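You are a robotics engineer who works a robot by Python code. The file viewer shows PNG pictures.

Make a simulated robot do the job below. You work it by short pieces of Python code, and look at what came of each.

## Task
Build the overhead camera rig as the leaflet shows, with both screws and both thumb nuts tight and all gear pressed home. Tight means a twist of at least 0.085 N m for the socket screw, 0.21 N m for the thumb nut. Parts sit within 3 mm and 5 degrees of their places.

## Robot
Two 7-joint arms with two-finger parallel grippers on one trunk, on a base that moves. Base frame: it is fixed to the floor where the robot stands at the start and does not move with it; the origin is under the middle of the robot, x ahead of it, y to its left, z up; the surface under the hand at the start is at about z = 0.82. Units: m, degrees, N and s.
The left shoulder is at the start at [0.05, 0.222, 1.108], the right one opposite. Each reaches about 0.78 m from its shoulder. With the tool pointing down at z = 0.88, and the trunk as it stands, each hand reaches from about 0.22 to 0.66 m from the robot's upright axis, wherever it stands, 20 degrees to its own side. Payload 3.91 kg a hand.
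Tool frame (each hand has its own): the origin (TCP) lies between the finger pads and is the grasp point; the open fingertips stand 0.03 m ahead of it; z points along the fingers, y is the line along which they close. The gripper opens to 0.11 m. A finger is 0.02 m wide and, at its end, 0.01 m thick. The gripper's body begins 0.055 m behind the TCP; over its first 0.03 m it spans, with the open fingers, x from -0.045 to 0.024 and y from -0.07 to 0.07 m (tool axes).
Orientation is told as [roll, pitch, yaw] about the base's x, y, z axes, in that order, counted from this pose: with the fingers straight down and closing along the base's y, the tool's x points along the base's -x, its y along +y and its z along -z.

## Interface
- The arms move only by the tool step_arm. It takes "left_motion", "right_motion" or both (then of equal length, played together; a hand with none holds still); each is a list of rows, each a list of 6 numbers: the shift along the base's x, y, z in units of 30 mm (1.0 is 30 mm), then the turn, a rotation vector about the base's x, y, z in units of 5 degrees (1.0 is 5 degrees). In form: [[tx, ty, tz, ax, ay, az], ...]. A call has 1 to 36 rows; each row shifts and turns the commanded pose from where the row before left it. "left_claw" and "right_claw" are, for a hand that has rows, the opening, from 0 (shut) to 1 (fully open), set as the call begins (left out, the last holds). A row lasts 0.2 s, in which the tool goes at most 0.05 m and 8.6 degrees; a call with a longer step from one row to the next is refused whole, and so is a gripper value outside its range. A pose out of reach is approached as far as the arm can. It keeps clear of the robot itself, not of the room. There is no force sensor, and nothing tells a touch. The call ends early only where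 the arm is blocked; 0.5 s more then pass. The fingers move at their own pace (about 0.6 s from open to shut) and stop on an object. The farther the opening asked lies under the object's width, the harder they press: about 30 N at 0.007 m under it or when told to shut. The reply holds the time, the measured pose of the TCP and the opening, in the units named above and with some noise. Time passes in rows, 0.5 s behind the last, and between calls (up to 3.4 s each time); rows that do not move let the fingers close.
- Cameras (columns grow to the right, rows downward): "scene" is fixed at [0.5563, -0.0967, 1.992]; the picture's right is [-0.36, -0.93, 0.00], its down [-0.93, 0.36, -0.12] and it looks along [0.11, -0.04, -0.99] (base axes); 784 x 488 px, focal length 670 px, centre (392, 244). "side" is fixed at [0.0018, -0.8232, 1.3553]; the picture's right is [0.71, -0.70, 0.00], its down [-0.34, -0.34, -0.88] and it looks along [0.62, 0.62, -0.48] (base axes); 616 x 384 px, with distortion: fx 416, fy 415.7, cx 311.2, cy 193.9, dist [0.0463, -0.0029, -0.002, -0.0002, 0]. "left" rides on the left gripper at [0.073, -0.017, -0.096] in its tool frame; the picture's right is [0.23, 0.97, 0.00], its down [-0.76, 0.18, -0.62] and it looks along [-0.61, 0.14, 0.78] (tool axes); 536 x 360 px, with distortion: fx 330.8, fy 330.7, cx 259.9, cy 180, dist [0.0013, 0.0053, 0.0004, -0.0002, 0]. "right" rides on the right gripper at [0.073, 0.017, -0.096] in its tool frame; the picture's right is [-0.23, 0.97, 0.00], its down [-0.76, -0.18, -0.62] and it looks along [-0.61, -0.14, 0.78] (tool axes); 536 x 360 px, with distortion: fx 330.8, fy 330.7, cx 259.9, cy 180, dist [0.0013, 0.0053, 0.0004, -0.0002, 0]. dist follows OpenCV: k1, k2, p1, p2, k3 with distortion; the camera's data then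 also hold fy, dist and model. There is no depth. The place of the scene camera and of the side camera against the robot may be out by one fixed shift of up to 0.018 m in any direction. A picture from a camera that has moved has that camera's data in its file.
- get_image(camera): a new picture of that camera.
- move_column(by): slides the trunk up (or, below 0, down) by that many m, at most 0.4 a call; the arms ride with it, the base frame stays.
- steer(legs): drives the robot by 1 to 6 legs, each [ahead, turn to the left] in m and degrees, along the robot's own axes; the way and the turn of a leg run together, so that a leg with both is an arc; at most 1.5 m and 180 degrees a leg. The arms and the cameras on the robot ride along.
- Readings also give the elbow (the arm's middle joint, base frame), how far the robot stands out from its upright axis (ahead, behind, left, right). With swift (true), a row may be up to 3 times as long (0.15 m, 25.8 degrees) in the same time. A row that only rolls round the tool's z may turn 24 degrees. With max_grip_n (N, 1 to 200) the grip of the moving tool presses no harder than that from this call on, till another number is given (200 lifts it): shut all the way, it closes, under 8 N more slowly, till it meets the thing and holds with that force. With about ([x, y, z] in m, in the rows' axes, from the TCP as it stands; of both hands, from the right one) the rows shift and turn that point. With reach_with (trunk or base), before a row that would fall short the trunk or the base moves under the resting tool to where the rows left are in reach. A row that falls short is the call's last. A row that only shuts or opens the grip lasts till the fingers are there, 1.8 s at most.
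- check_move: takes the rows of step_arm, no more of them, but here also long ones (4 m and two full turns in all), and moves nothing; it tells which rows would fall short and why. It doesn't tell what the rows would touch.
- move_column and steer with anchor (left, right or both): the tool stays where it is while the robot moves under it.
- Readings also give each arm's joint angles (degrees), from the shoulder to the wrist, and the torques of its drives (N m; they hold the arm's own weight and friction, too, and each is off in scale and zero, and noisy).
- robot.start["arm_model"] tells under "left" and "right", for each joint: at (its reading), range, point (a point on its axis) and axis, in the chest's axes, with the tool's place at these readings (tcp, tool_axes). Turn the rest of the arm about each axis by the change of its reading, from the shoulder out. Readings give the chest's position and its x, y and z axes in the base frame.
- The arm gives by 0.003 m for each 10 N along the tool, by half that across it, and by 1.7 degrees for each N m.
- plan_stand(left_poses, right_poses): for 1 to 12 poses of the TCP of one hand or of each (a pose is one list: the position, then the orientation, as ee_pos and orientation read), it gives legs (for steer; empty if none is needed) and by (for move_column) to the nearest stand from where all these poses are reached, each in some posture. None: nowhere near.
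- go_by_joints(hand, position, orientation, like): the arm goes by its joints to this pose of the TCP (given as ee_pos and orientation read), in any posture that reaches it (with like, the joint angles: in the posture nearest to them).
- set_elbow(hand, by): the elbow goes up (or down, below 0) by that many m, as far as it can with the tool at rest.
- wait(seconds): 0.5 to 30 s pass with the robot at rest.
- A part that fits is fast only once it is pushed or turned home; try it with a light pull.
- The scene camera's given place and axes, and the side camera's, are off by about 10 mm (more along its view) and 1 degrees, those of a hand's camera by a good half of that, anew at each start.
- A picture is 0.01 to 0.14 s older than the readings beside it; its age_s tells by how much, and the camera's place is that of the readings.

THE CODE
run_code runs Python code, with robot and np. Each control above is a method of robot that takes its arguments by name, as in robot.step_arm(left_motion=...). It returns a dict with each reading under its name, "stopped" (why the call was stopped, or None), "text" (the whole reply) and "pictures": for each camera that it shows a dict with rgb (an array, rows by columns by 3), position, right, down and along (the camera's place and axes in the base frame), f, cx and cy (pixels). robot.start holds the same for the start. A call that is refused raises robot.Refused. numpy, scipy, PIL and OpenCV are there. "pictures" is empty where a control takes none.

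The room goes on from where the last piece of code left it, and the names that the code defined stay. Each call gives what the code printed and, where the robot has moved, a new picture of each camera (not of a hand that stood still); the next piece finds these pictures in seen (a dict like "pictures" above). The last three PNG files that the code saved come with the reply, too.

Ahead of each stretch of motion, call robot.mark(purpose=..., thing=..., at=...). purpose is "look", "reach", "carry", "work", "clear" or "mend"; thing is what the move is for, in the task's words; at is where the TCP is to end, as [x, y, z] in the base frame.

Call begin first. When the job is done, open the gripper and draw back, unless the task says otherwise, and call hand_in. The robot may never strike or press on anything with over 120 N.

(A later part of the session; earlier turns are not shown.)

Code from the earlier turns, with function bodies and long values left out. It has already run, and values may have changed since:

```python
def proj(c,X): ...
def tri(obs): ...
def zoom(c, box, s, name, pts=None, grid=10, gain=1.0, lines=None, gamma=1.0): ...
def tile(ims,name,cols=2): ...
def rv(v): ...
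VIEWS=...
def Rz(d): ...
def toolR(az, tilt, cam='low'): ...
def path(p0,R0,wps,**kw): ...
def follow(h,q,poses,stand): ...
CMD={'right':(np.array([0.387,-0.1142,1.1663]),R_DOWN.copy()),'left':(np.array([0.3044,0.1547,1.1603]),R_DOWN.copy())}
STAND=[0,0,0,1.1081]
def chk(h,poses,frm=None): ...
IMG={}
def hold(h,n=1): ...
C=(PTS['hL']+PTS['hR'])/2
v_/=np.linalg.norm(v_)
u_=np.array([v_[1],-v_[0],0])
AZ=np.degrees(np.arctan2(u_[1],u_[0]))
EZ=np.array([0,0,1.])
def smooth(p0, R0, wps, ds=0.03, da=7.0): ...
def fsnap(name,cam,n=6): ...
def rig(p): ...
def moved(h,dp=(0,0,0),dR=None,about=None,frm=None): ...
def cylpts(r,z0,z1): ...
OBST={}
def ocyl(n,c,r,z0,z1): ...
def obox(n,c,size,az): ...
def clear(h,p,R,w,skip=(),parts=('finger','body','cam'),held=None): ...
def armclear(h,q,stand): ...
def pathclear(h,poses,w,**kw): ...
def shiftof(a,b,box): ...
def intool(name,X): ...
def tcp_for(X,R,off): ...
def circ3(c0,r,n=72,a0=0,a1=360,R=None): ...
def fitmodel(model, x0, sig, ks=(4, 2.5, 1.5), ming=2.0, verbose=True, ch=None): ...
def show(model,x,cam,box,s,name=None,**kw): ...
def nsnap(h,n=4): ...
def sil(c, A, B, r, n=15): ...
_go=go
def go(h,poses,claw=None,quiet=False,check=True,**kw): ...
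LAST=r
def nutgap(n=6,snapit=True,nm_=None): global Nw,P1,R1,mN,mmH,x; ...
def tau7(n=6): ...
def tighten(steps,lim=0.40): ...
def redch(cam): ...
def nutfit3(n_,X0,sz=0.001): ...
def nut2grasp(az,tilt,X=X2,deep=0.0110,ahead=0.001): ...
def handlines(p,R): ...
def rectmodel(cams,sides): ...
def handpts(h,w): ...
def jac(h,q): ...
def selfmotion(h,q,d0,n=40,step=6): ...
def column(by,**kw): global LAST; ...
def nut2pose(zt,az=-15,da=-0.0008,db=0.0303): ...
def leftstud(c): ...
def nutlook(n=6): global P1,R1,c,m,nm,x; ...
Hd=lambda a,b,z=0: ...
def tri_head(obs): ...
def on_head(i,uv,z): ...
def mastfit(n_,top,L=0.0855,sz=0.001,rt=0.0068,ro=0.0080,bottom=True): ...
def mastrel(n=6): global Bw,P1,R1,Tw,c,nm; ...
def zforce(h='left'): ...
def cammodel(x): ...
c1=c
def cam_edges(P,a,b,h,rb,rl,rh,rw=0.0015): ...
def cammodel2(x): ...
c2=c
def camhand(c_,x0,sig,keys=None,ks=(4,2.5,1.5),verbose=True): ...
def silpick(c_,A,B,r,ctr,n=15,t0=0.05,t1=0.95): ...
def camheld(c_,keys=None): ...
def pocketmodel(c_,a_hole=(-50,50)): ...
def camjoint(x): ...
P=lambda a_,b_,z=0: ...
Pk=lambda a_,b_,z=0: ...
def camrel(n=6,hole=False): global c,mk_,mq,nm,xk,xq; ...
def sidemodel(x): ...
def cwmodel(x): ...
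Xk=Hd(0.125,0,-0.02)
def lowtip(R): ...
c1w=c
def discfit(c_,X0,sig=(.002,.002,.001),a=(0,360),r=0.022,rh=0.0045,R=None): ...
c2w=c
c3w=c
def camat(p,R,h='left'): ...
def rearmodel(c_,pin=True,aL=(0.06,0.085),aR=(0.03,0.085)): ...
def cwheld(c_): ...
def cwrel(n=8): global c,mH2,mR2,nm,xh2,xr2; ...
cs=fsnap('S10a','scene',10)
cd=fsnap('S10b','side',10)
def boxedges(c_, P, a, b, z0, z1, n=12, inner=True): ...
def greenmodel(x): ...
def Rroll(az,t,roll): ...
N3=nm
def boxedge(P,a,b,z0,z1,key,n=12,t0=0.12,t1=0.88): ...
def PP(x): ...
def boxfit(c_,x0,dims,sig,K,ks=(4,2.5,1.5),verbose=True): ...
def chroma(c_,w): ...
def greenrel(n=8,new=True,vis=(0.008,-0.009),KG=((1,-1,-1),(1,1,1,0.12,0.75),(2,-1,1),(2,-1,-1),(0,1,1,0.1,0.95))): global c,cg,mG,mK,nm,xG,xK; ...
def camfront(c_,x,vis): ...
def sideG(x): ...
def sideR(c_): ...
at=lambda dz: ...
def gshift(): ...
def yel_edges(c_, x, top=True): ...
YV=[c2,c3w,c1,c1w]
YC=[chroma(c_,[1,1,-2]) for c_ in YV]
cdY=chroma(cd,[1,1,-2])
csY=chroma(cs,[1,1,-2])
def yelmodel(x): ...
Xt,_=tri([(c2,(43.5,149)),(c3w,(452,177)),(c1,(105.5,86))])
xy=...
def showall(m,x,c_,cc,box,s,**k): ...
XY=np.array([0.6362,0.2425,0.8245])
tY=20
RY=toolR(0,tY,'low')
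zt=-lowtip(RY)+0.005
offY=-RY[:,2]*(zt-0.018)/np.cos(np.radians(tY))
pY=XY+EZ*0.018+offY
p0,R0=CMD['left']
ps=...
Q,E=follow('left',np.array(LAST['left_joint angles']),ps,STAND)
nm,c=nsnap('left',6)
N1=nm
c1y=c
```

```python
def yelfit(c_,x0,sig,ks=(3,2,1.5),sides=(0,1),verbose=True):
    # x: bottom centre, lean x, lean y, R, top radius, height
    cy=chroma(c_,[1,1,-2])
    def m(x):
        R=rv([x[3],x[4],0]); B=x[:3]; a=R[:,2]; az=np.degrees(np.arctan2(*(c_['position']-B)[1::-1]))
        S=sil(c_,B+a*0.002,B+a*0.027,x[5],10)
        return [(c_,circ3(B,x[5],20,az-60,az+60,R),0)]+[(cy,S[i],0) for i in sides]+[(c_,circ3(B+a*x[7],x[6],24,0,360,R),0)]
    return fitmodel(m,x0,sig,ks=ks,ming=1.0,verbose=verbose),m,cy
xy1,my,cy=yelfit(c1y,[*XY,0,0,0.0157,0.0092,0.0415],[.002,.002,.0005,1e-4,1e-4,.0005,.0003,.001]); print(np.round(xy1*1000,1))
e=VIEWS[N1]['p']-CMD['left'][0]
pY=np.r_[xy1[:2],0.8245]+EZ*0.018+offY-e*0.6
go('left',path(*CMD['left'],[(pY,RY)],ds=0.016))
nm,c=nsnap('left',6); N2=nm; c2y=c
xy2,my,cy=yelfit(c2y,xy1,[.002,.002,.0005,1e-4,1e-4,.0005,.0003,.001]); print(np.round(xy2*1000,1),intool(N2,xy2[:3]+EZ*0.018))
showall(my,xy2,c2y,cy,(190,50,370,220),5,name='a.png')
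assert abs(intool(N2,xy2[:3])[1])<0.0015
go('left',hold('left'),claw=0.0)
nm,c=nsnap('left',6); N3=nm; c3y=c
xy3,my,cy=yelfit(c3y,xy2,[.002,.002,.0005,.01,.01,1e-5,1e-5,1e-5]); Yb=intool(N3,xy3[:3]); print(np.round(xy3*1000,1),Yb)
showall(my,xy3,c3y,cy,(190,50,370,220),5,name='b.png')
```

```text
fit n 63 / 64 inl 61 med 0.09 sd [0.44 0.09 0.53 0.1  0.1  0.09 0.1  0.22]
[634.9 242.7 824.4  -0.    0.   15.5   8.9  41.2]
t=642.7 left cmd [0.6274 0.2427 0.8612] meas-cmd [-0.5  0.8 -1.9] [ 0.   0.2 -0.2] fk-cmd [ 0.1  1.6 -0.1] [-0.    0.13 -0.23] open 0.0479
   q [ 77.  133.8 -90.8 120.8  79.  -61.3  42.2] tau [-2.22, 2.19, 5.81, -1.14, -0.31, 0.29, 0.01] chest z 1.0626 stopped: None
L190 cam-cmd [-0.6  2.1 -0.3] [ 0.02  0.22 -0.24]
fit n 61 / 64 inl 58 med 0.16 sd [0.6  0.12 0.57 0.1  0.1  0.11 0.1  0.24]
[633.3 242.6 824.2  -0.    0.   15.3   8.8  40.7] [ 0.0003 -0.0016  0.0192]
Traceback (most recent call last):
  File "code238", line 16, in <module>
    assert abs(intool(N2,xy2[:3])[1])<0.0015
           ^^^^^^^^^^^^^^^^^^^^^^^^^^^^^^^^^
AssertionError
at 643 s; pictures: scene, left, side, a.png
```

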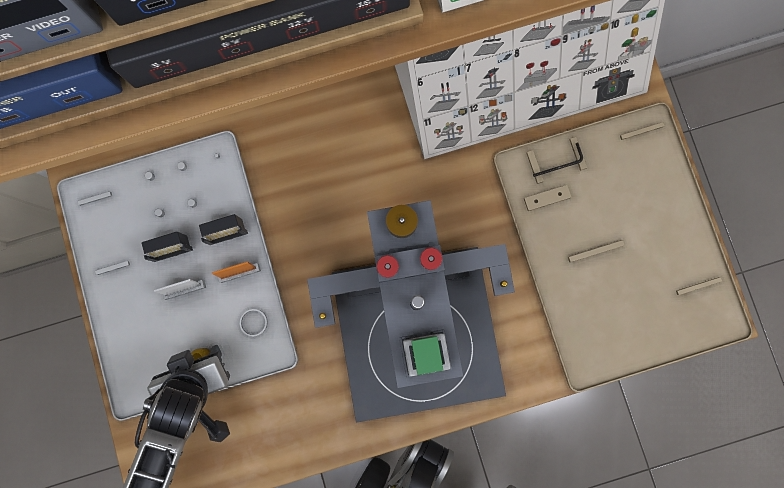

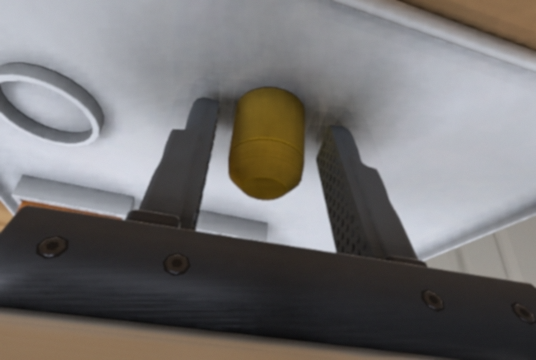

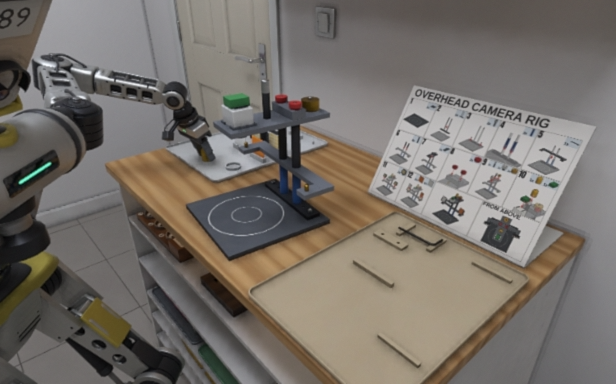

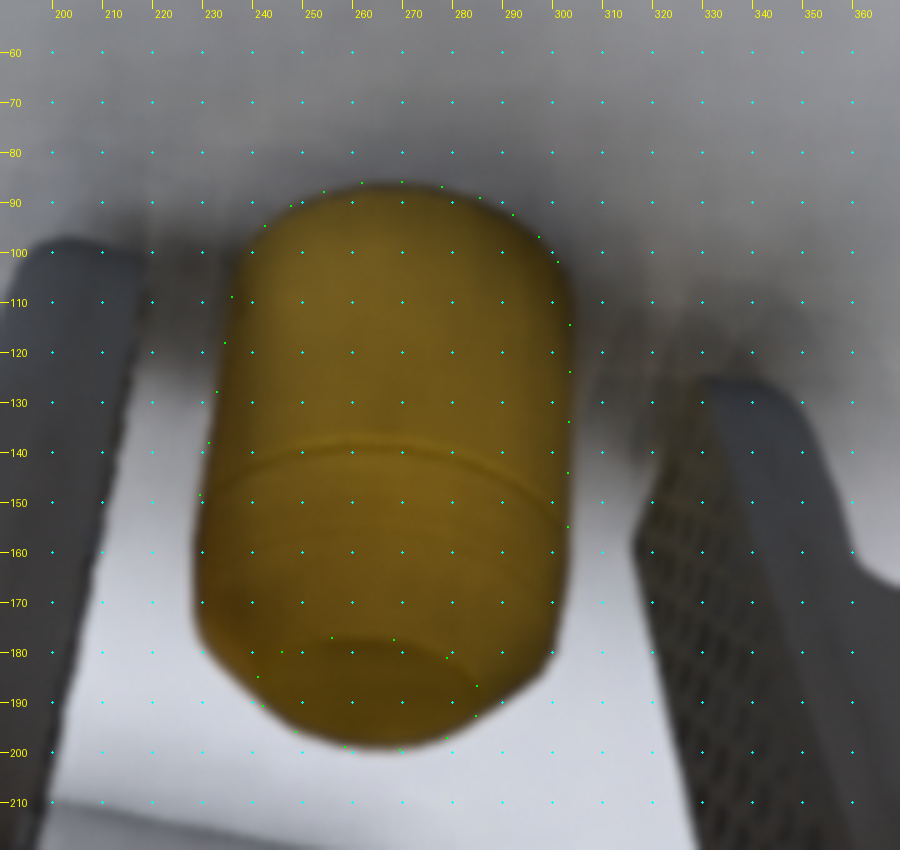

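```python
go('left',[moved('left',(0.0003,-0.0013,0))],claw=0.0,check=False)
nm,c=nsnap('left',6); N3=nm; c3y=c
xy3,my,cy=yelfit(c3y,xy2,[.002,.002,.0005,.01,.01,1e-5,1e-5,1e-5]); Yb=intool(N3,xy3[:3]); print(np.round(xy3*1000,1),Yb)
showall(my,xy3,c3y,cy,(190,50,370,220),5,name='b.png')
```

```text
t=643.5 left cmd [0.6277 0.2414 0.8612] meas-cmd [ 1.7  0.9 -0.6] [ 0.   0.2 -0.2] fk-cmd [ 0.3  0.7 -0.1] [-0.06  0.11 -0.29] open 0.0305
   q [ 76.9 133.5 -90.7 120.9  78.9 -61.3  42.6] tau [-2.3, 1.55, 5.9, -1.35, -0.32, 0.22, 0.01] chest z 1.0626 stopped: None
L191 cam-cmd [1.6 1.4 0.1] [ 0.03  0.25 -0.25]
fit n 55 / 64 inl 40 med 0.33 sd [0.3  0.16 0.33 5.46 7.17 0.01 0.01 0.01]
[635.7 242.2 824.4 -23.    4.6  15.3   8.8  40.7] [ 0.006  -0.0001  0.0367]
at 644 s; pictures: scene, left, side, b.png
```

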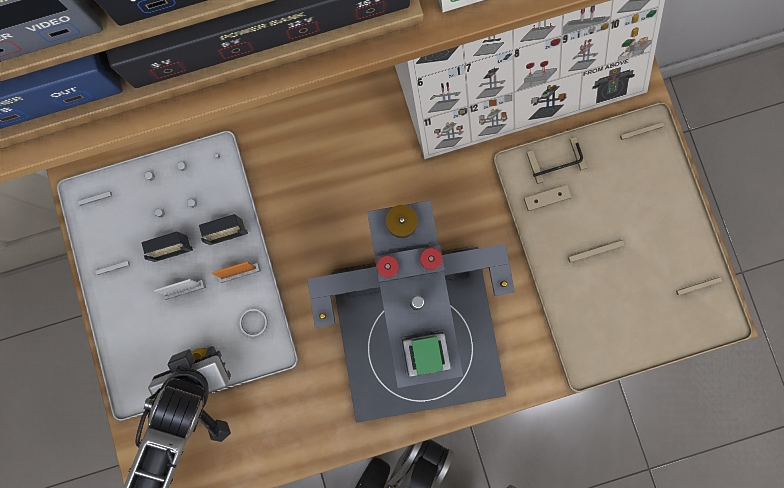

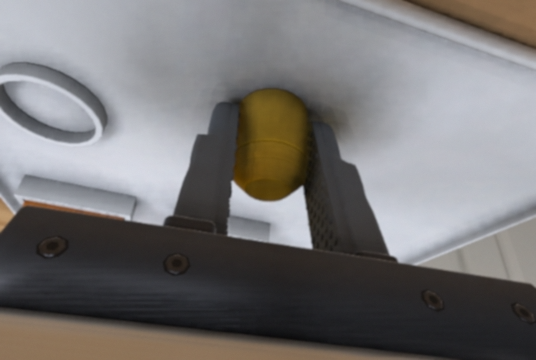

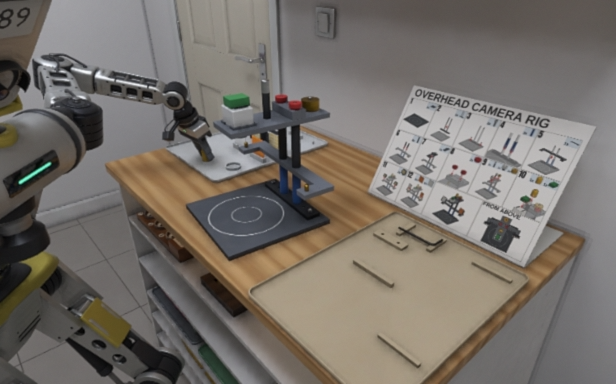

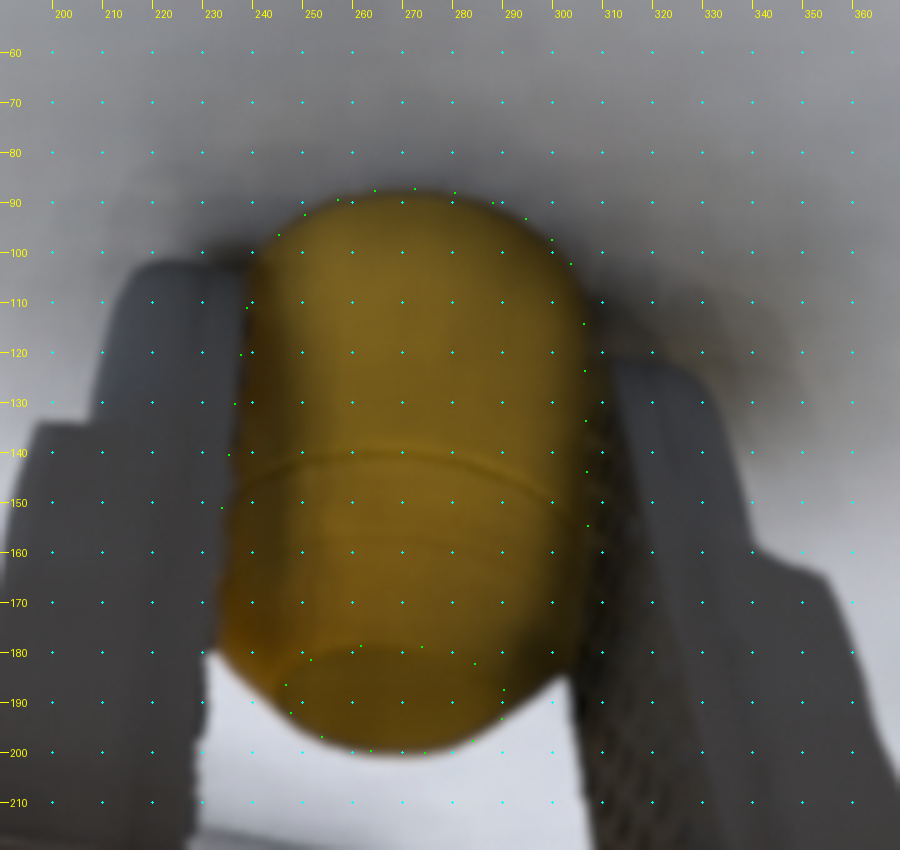

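```python
del OBST['yellow']
Ry3=VIEWS[N3]['R']; heldY=cylpts(0.016,0,0.0401)@Ry3+Yb
MT=Hd(0.056,0,0); MT[2]=C[2]+0.3145; RY2=toolR(-11.8,tY,'low'); pH=tcp_for(MT+EZ*0.024,RY2,Yb); p0,R0=CMD['left']
ps=smooth(p0,R0,[(p0+EZ*0.03,R0),(p0+EZ*0.08,R0),(np.r_[(p0*0.75+pH*0.25)[:2],pH[2]-0.10],toolR(-3,tY,'low')),(np.r_[(p0*0.3+pH*0.7)[:2],pH[2]],toolR(-9,tY,'low')),(pH,RY2)],ds=0.03)
pc_=pathclear('left',ps[1:],0.031,held=heldY); ok=chk('left',ps+[(pH-EZ*0.058,RY2)]); print(len(ps),pc_,ok,clear('left',pH-EZ*0.05,RY2,0.045,skip=('mast',)))
Q,E=follow('left',np.array(LAST['left_joint angles']),ps,STAND); ac=min(armclear('left',q,STAND) for q in Q); print(Q[-1].round(),E.max(),ac)
assert ok and pc_[0][0]>0.01 and ac[0]>0.02
robot.mark(purpose='carry',thing='yellow beacon',at=list(pH-EZ*0.049))
go('left',[(p0+EZ*0.008,R0)]+ps)
nm,c=nsnap('left',8); N4=nm; c4y=c; cd4=fsnap('S10e','side',12); cs4=fsnap('S10f','scene',8)
V=VIEWS[N4]; Yw=V['p']+V['R']@Yb
zoom(c,(150,0,400,220),4,'a.png',grid=20,pts=proj(c,[Yw,MT]))
zoom(cd4,(230,30,310,125),9,'b.png',grid=10,pts=proj(cd4,[Yw,MT]))
```

```text
20 ((0.0241, 'held', 'mast'), 17) True (0.0402, 'finger', 'greenOn')
[ -18.  141.   47.   84.  119. -100.   66.] 0.00014076887597183304 (0.1909, 'fore', 'mast')
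t=648.2 left cmd [ 0.5738 -0.1269  1.2064] meas-cmd [0.6 0.5 1.2] [-0.04 -0.2  -0.3 ] fk-cmd [-0.1  0.9 -0. ] [ 0.01 -0.23 -0.36] open 0.0305
   q [-15.9 142.3  42.7  84.9 121.2 -97.3  64.8] tau [7.53, 3.84, 4.17, -5.06, -0.3, 0.28, -0.01] chest z 1.0632 stopped: None
L192 cam-cmd [-0.3  1.9  1. ] [-0.13 -0.22 -0.33]
at 648 s; pictures: scene, left, side, a.png, b.png
```

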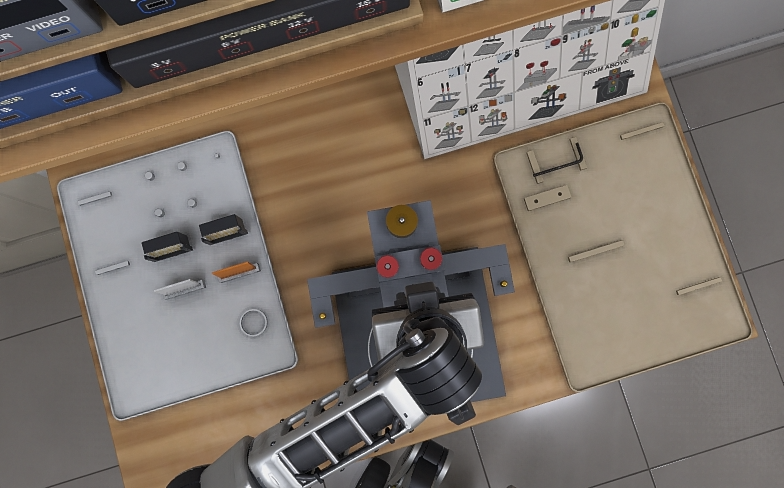

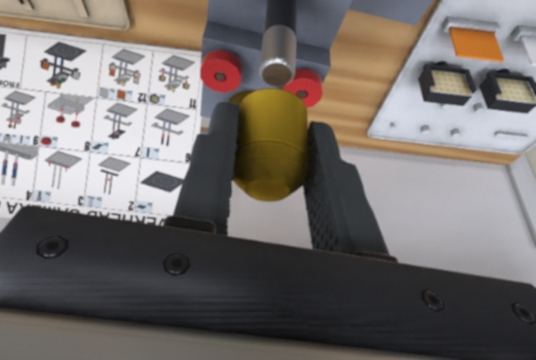

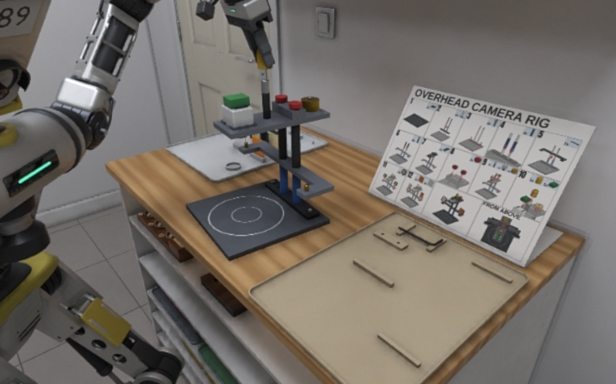

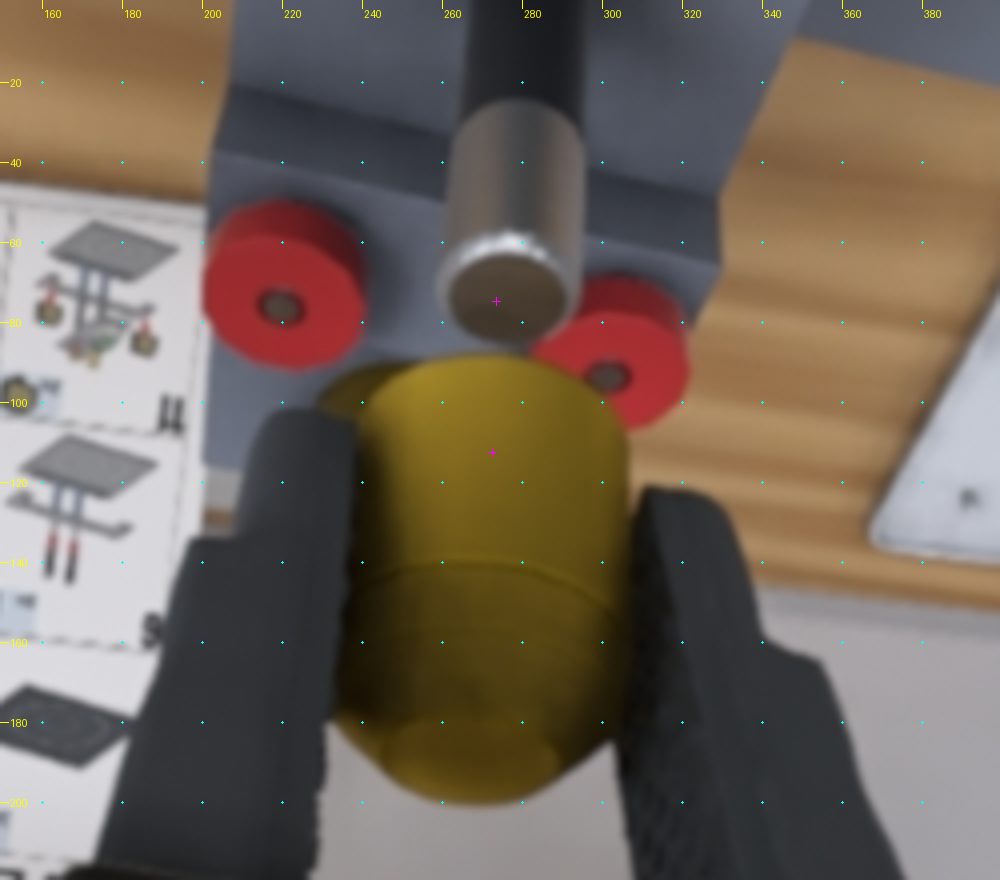

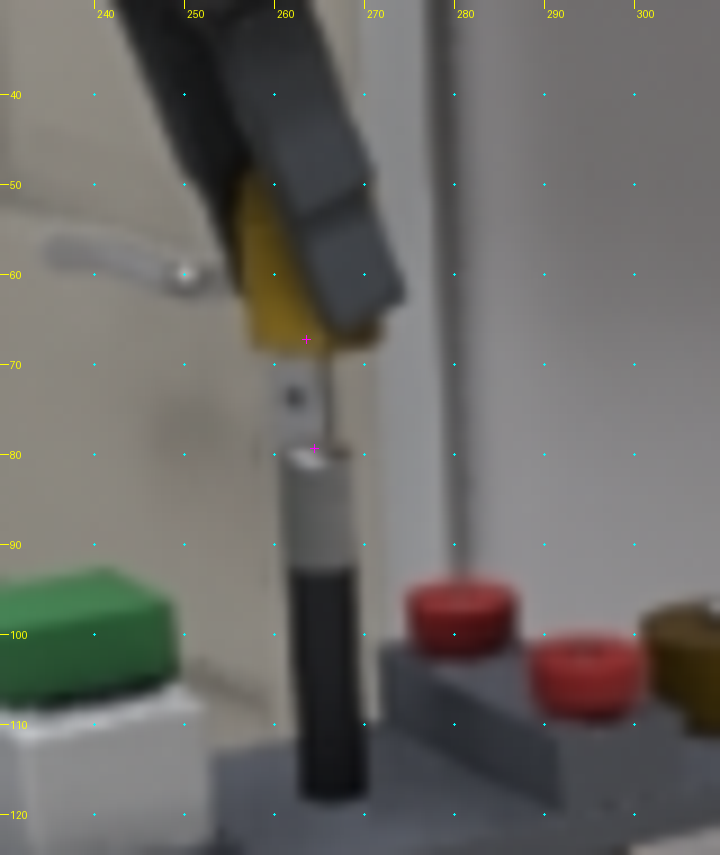

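```python
def yelrel(ch_,cd_,M0_,B0_,top=True,verbose=True):
    global xY,mY
    cy=chroma(ch_,[1,1,-2]); cdy=chroma(cd_,[1,1,-2])
    def mY(x):
        M=x[:3]; B=M+x[3:6]; R=rv([x[6],x[7],0]); a=R[:,2]; s=x[8:11]; rY,rt,h,rm,rmt,lg=x[11:17]; az=np.degrees(np.arctan2(*(ch_['position']-B)[1::-1]))
        out=[(ch_,circ3(B,rY,24,az-45,az+75,R),0),(ch_,circ3(B+a*h,rt,12,az+110,az+250,R),0),(cy,sil(ch_,B+a*0.001,B+a*0.008,rY,5)[isl],0)]
        out+=[(ch_,e,0) for e in sil(ch_,M-EZ*(0.003 if top else 0.012),M-EZ*0.045,rm,16)]+[(ch_,circ3(M-EZ*lg,rm,12,az-50,az+50),0)]
        if top: out+=[(ch_,circ3(M,rmt,24),0)]
        S=sil(cd_,B+s+a*0.002,B+s+a*0.02,rY,10); S2=sil(cd_,B+s+a*0.001,B+s+a*0.005,rY,3); il=int(np.argmin([proj(cd_,e)[0,0] for e in S])); azd=np.degrees(np.arctan2(*(cd_['position']-B)[1::-1]))
        out+=[(cd_,S[il],0),(cd_,S2[1-il],0),(cd_,circ3(B+s,rY,10,azd-55,azd+55,R),0)]+[(cd_,e,0) for e in sil(cd_,M+s-EZ*0.03,M+s-EZ*0.055,rm,12)]+[(cd_,circ3(M+s-EZ*lg,rm,6,azd-40,azd+40),0)]
        return out
    S=sil(ch_,B0_,B0_+EZ*0.01,0.0155,3); isl=int(np.argmax([proj(ch_,e)[0,0] for e in S]))
    xY=fitmodel(mY,[*M0_,*(B0_-M0_),0,0,0,0,0,*YS],[.002,.002,.001,.002,.002,.002,.01,.01,.001,.001,.001,*YSs],ks=(3,2,1.2),ming=1.0,verbose=verbose)
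    print('mast',rig(xY[:3]),'D',np.round(xY[3:6]@Rz(AZ)*1000,2),'lean',np.degrees(xY[6:8]).round(2),'side',np.round(xY[8:11]*1000,2),np.round(xY[11:]*1000,2))
    tile([showall(mY,xY,ch_,cy,(200,0,340,210),4.2,gamma=0.8),showall(mY,xY,cd_,cdy,(240,45,290,120),11.7)],'a.png'); return xY[3:6]
YS=[0.0155,0.0089,0.041,0.009,0.0075,0.025]; YSs=[.0003,.0003,.0005,.0002,.0005,.002]
D=yelrel(c4y,cd4,MT+v_*0.001,Yw); print(intool(N4,xY[:3]+D),Yb)
```

```text
fit n 156 / 162 inl 149 med 0.19 sd [0.51 0.06 0.59 0.47 0.13 0.47 6.97 9.94 0.98 1.07 0.66 0.15 0.25 0.31 0.1  0.08 0.27]
mast [-56.72   0.32 314.59] D [ 1.85 -0.42 24.02] lean [-0.85  0.09] side [ 1.17 -0.26  0.16] [15.47  8.95 41.03  8.88  7.18 27.42]
[ 0.0051 -0.0003  0.0377] [ 0.006  -0.0001  0.0367]
at 648 s; pictures: a.png
```

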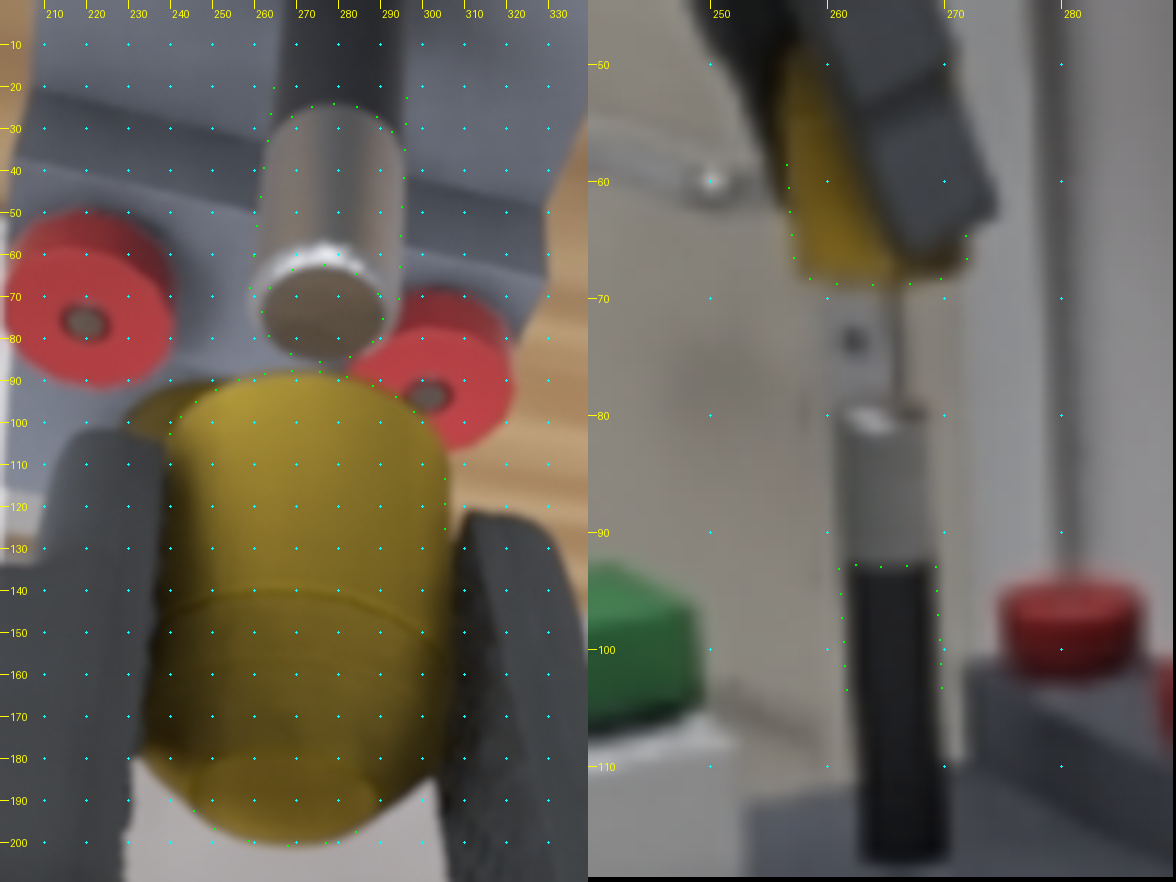

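```python
YS=list(xY[11:17]); YSs=[.0001]*6; Yb=intool(N4,xY[:3]+D); MT=xY[:3].copy()
p0,R0=CMD['left']; dd=-u_*0.0016+v_*0.0003
go('left',[(p0+dd*0.7-EZ*0.007,R0),(p0+dd-EZ*0.015,R0),(p0+dd-EZ*0.021,R0)],check=False,quiet=True)
def ycheck(top=False):
    global nm,c
    nm,c=nsnap('left',8); cdx=fsnap('Sy','side',10); V=VIEWS[nm]; D=yelrel(c,cdx,MT,V['p']+V['R']@Yb,top); print('intool',intool(nm,xY[:3]+D),'zerr %.1f'%((V['p'][2]-CMD['left'][0][2])*1000),'F',zforce().round(1)); return D
D=ycheck(); F0=zforce(); NY0=nm
```

```text
L193 cam-cmd [ 0.8  1.6 -0.6] [-0.24  0.03 -0.3 ]
fit n 129 / 138 inl 119 med 0.20 sd [ 0.57  0.11  0.69  0.49  0.16  0.53  6.06 11.49  0.74  0.85  0.58  0.21  0.1   0.12  0.13  0.1   0.1 ]
mast [-55.58   0.56 312.23] D [0.43 0.13 3.41] lean [-0.07  0.21] side [0.22 0.02 2.64] [16.06  8.94 40.99  8.79  7.18 27.43]
intool [0.0043 0.0004 0.0386] zerr -0.7 F [-1.5 -1.9 20.4]
at 649 s; pictures: scene, left, side, a.png
```

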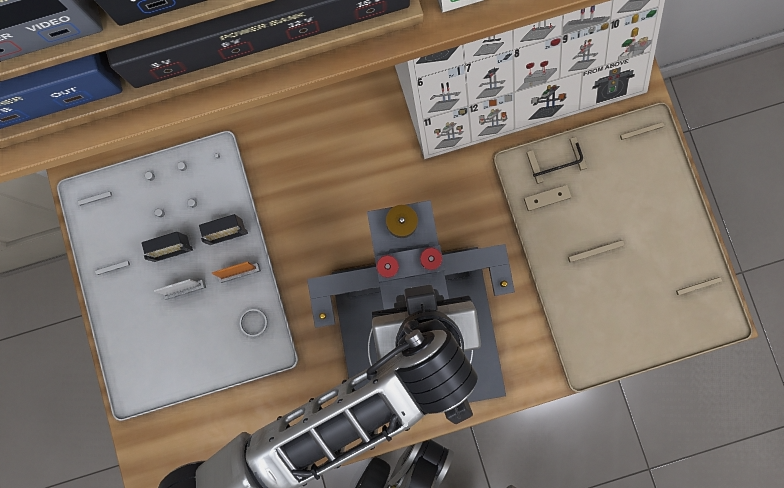

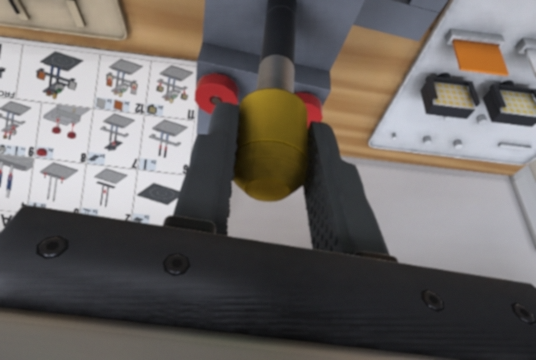

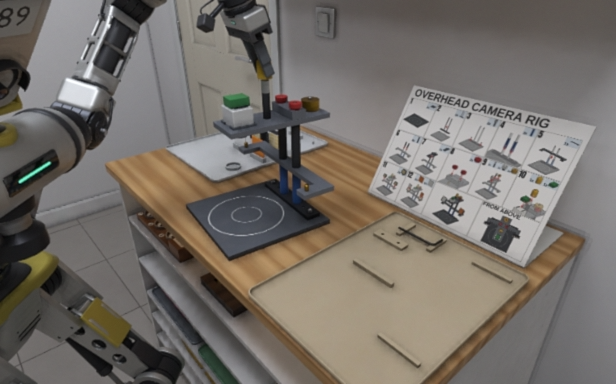

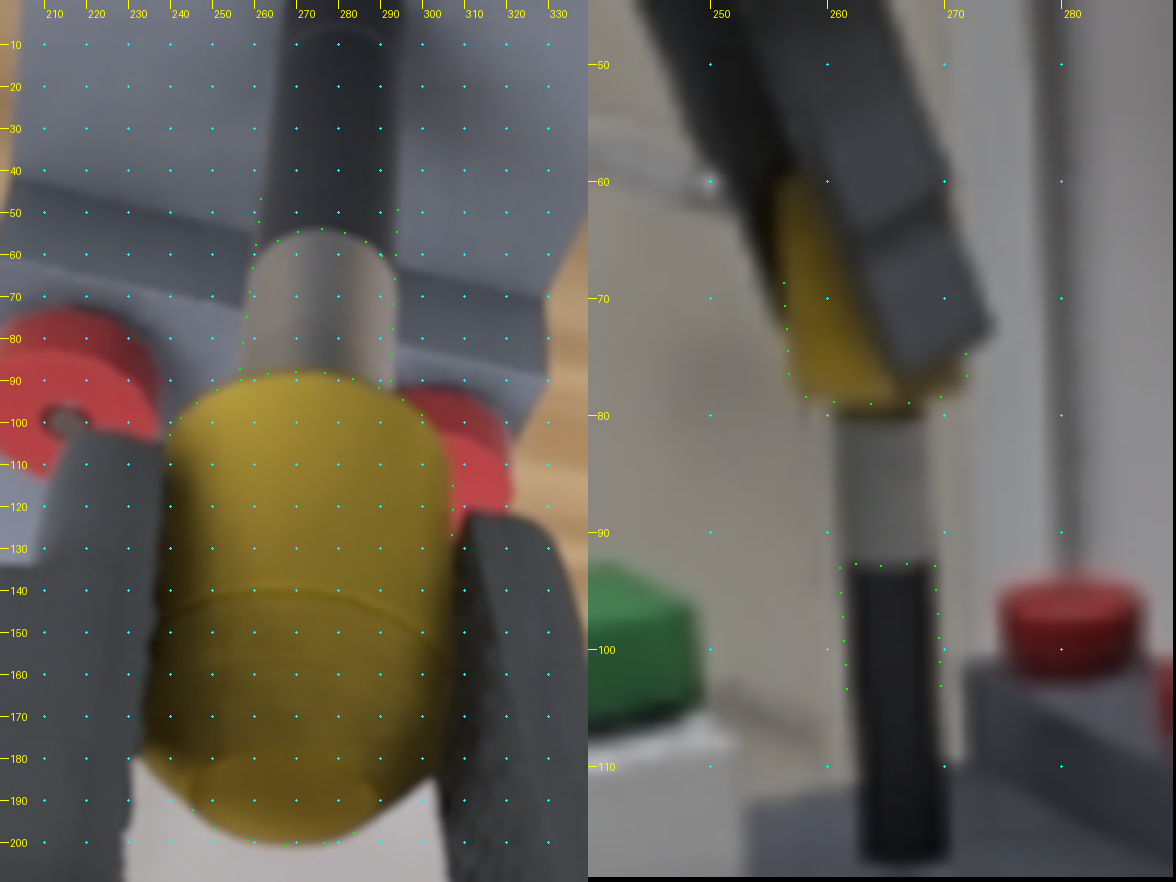

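```python
p0,R0=CMD['left']; dd=-u_*0.0002
def ystate():
    global nm,c
    nm,c=nsnap('left',6); V=VIEWS[nm]; ze=V['p'][2]-CMD['left'][0][2]
    print('depth %.1f'%((VIEWS[NY0]['p'][2]-V['p'][2]-0.0034)*1000),'zerr %.1f'%(ze*1000),'dF',(zforce()-F0).round(1),'slip',shiftof(IMG[NY0],IMG[nm],(240,175,298,206)).round(2)); return ze
go('left',[(p0+dd-EZ*z,R0) for z in(0.003,0.007,0.011)],check=False,quiet=True); ze=ystate()
if ze<0.0012:
    go('left',[(p0+dd-EZ*z,R0) for z in(0.016,0.021,0.025)],check=False,quiet=True); ze=ystate()
cdx=fsnap('Sy','side',10); tile([zoom(c,(200,0,340,210),4.2,None,gamma=0.8),zoom(cdx,(240,45,290,120),11.7,None)],'a.png')
```

```text
L194 cam-cmd [0.7 0.8 1.6] [-0.19  0.12 -0.29]
depth 6.3 zerr 0.6 dF [-0.6  0.2 -0.4] slip [-0.02 -0.01]
L195 cam-cmd [0.3 2.9 0.3] [-0.22  0.06 -0.13]
depth 21.3 zerr -0.4 dF [-0.  -0.5 -0.1] slip [-0.04  0.04]
at 651 s; pictures: scene, left, side, a.png
```

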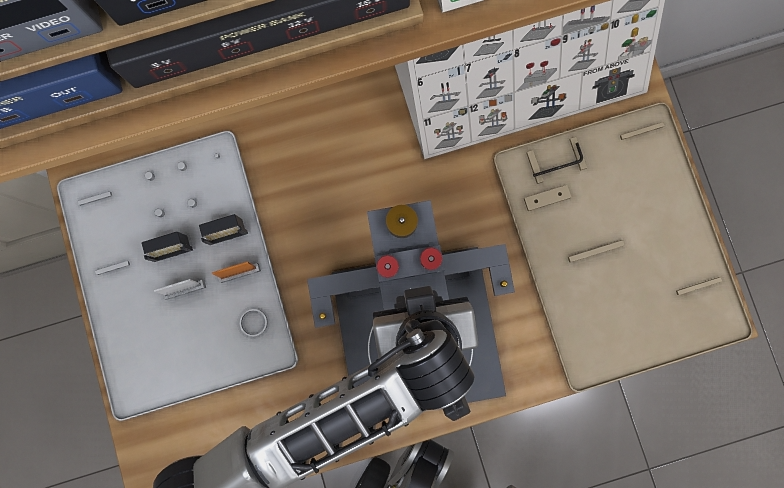

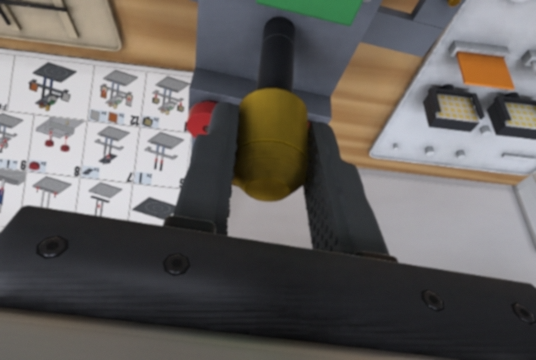

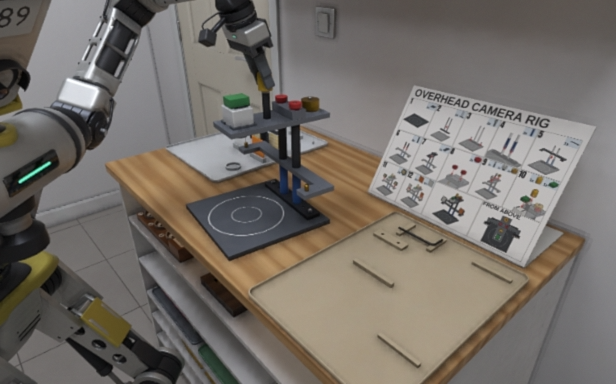

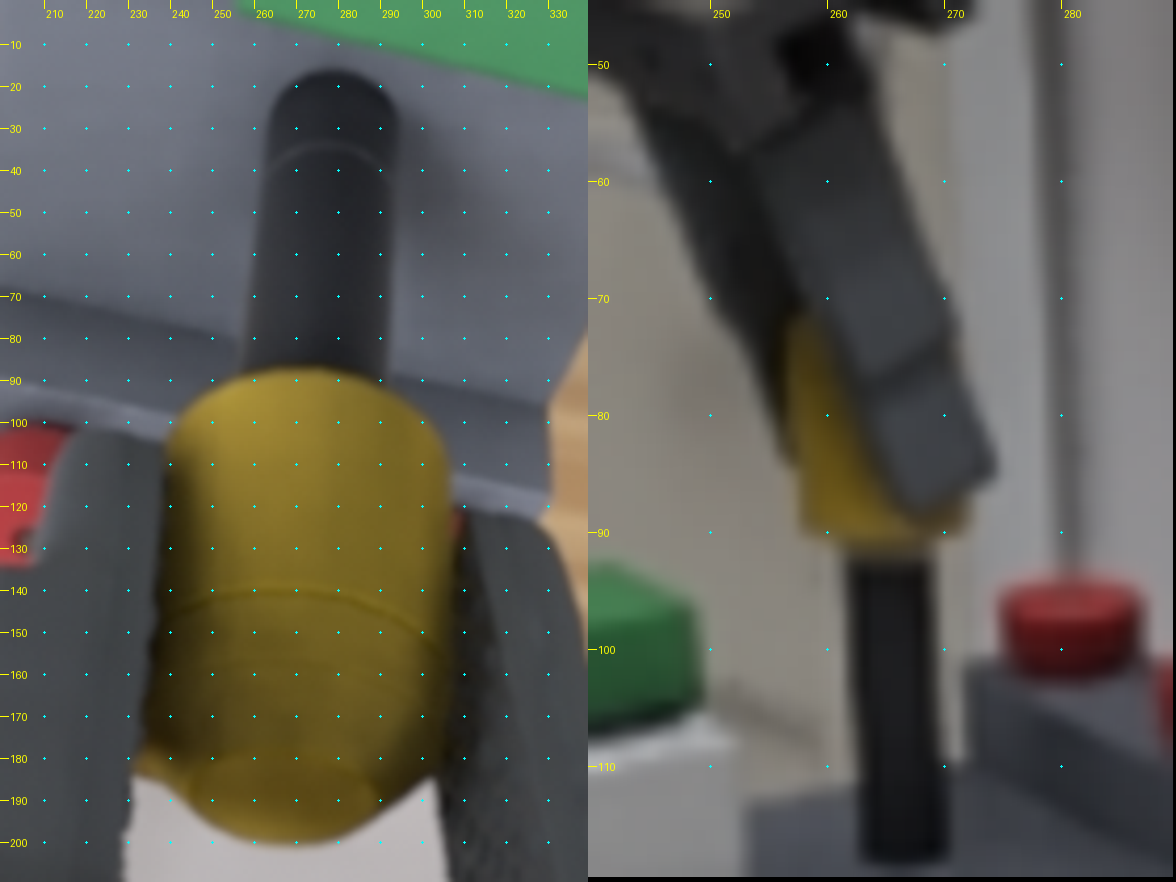

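```python
p0,R0=CMD['left']
robot.mark(purpose='work',thing='yellow beacon: press home',at=list(p0-EZ*0.003))
_go('left',[(p0-EZ*z,R0) for z in(0.003,0.006,0.009)],None,True); ze=ystate(); NY1=nm
cdx=fsnap('Sy','side',10); tile([zoom(c,(200,0,340,210),4.2,None,gamma=0.8),zoom(cdx,(240,45,290,120),11.7,None)],'a.png')
```

```text
L196 cam-cmd [-0.6  1.1  3.9] [-0.3  -0.16 -0.28]
depth 26.7 zerr 3.2 dF [-1.5  1.5 -6. ] slip [-0.08  0.14]
at 652 s; pictures: scene, left, side, a.png
```

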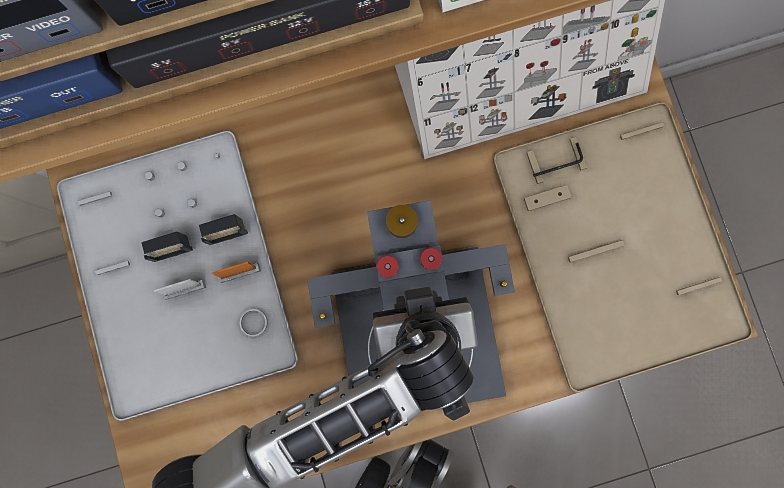

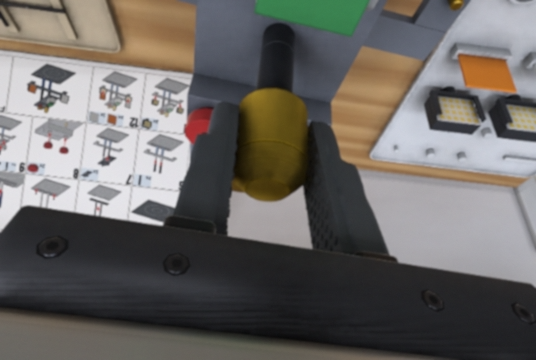

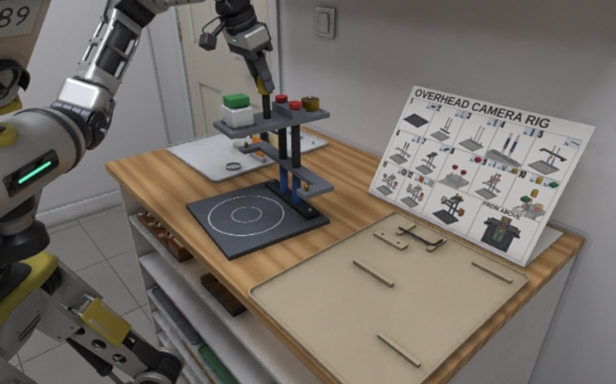

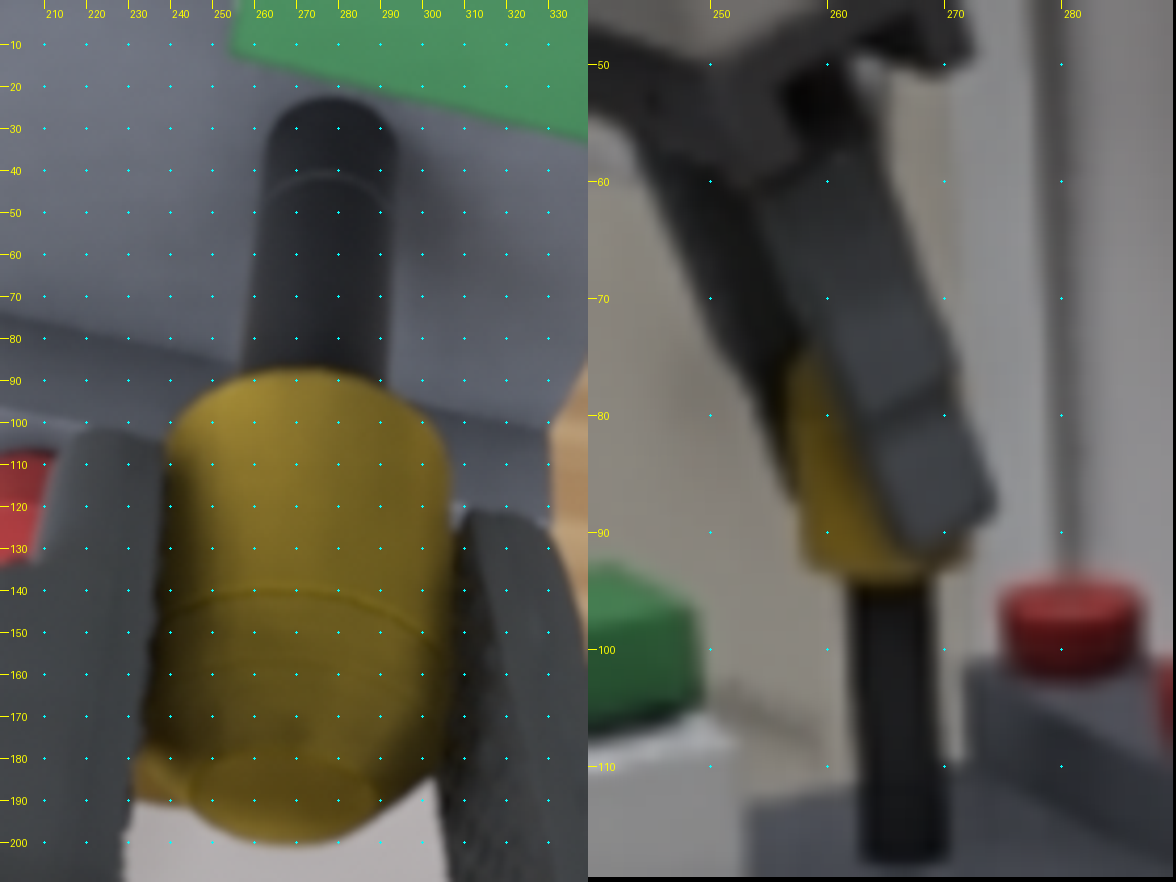

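```python
p0,R0=CMD['left']
_go('left',[(p0-EZ*0.0035,R0)],None,True); ze=ystate(); print(shiftof(IMG[NY1],IMG[nm],(255,15,305,55)).round(2),shiftof(IMG[NY1],IMG[nm],(246,2,275,24)).round(2))
_go('left',[(p0+EZ*0.002,R0),(p0+EZ*0.0063,R0)],None,True); ze=ystate(); print(shiftof(IMG[NY1],IMG[nm],(255,15,305,55)).round(2),shiftof(IMG[NY1],IMG[nm],(246,2,275,24)).round(2))
zoom(c,(200,0,340,210),4.2,'a.png',gamma=0.8)
```

```text
L197 cam-cmd [0.3 2.3 6.4] [-0.38 -0.41 -0.28]
depth 27.3 zerr 6.1 dF [ -3.7   0.5 -11.6] slip [-0.09  0.1 ]
[ 0.19 -0.2 ] [-0.24  0.06]
L198 cam-cmd [-0.2  1.8 -0.1] [-0.14  0.   -0.28]
depth 24.0 zerr -0.4 dF [-1.4 -0.5  1.3] slip [-0.05  0.03]
[-0.03 -3.03] [ 2.35 -3.95]
at 653 s; pictures: scene, left, side, a.png
```

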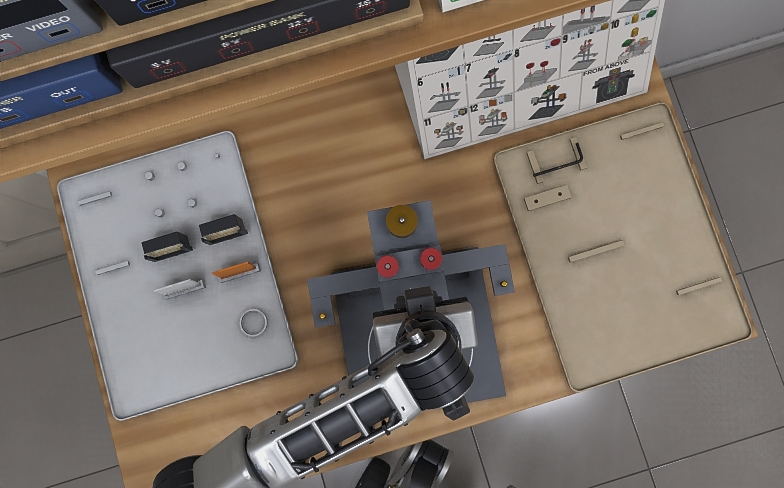

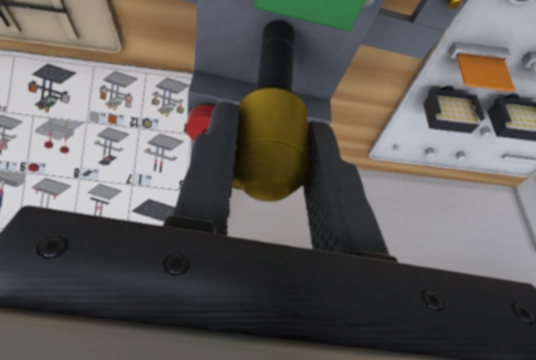

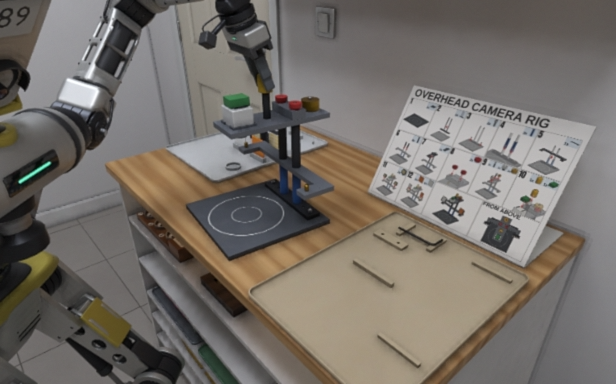

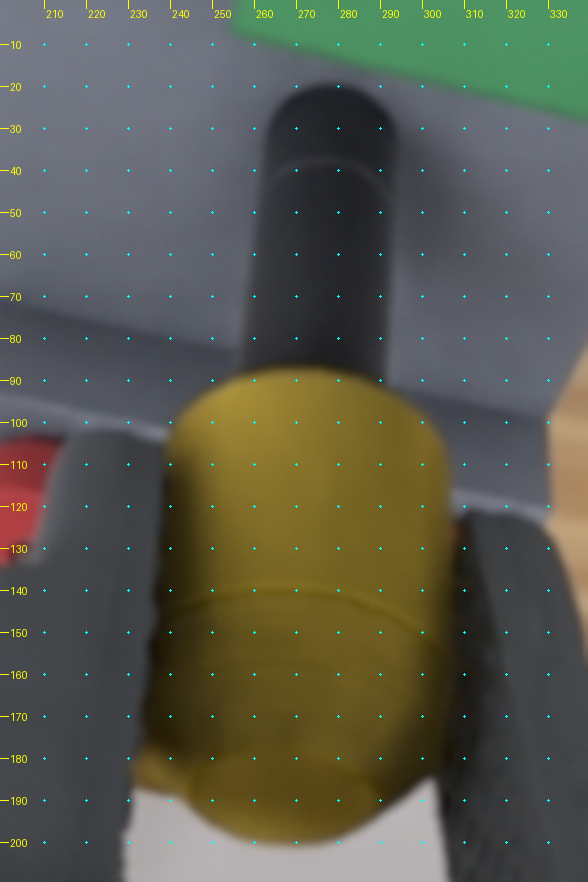

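```python
p0,R0=CMD['left']; zc=p0[2]-0.0033
at=lambda dz:(np.r_[p0[:2],zc+dz],R0)
sh=lambda:print(shiftof(IMG[NY1],IMG[nm],(255,15,305,55)).round(2),shiftof(IMG[NY1],IMG[nm],(246,2,275,24)).round(2))
_go('left',[at(-0.002),at(-0.007),at(-0.012)],None,True); ze=ystate(); sh()
_go('left',[at(-0.005),at(0),at(0.003)],None,True); ze=ystate(); sh()
```

```text
L199 cam-cmd [-0.2  1.5 10.7] [-0.87 -0.82 -0.36]
depth 28.1 zerr 10.8 dF [ -3.1   2.1 -20.2] slip [-0.04  0.05]
[1.36 0.73] [-0.87  2.1 ]
L200 cam-cmd [-0.2  1.9  0.8] [-0.19  0.13 -0.31]
depth 23.8 zerr 0.1 dF [-1.7 -0.1  0.8] slip [-0.04  0.04]
[-0.01 -3.14] [ 2.62 -4.03]
at 655 s; pictures: scene, side
```

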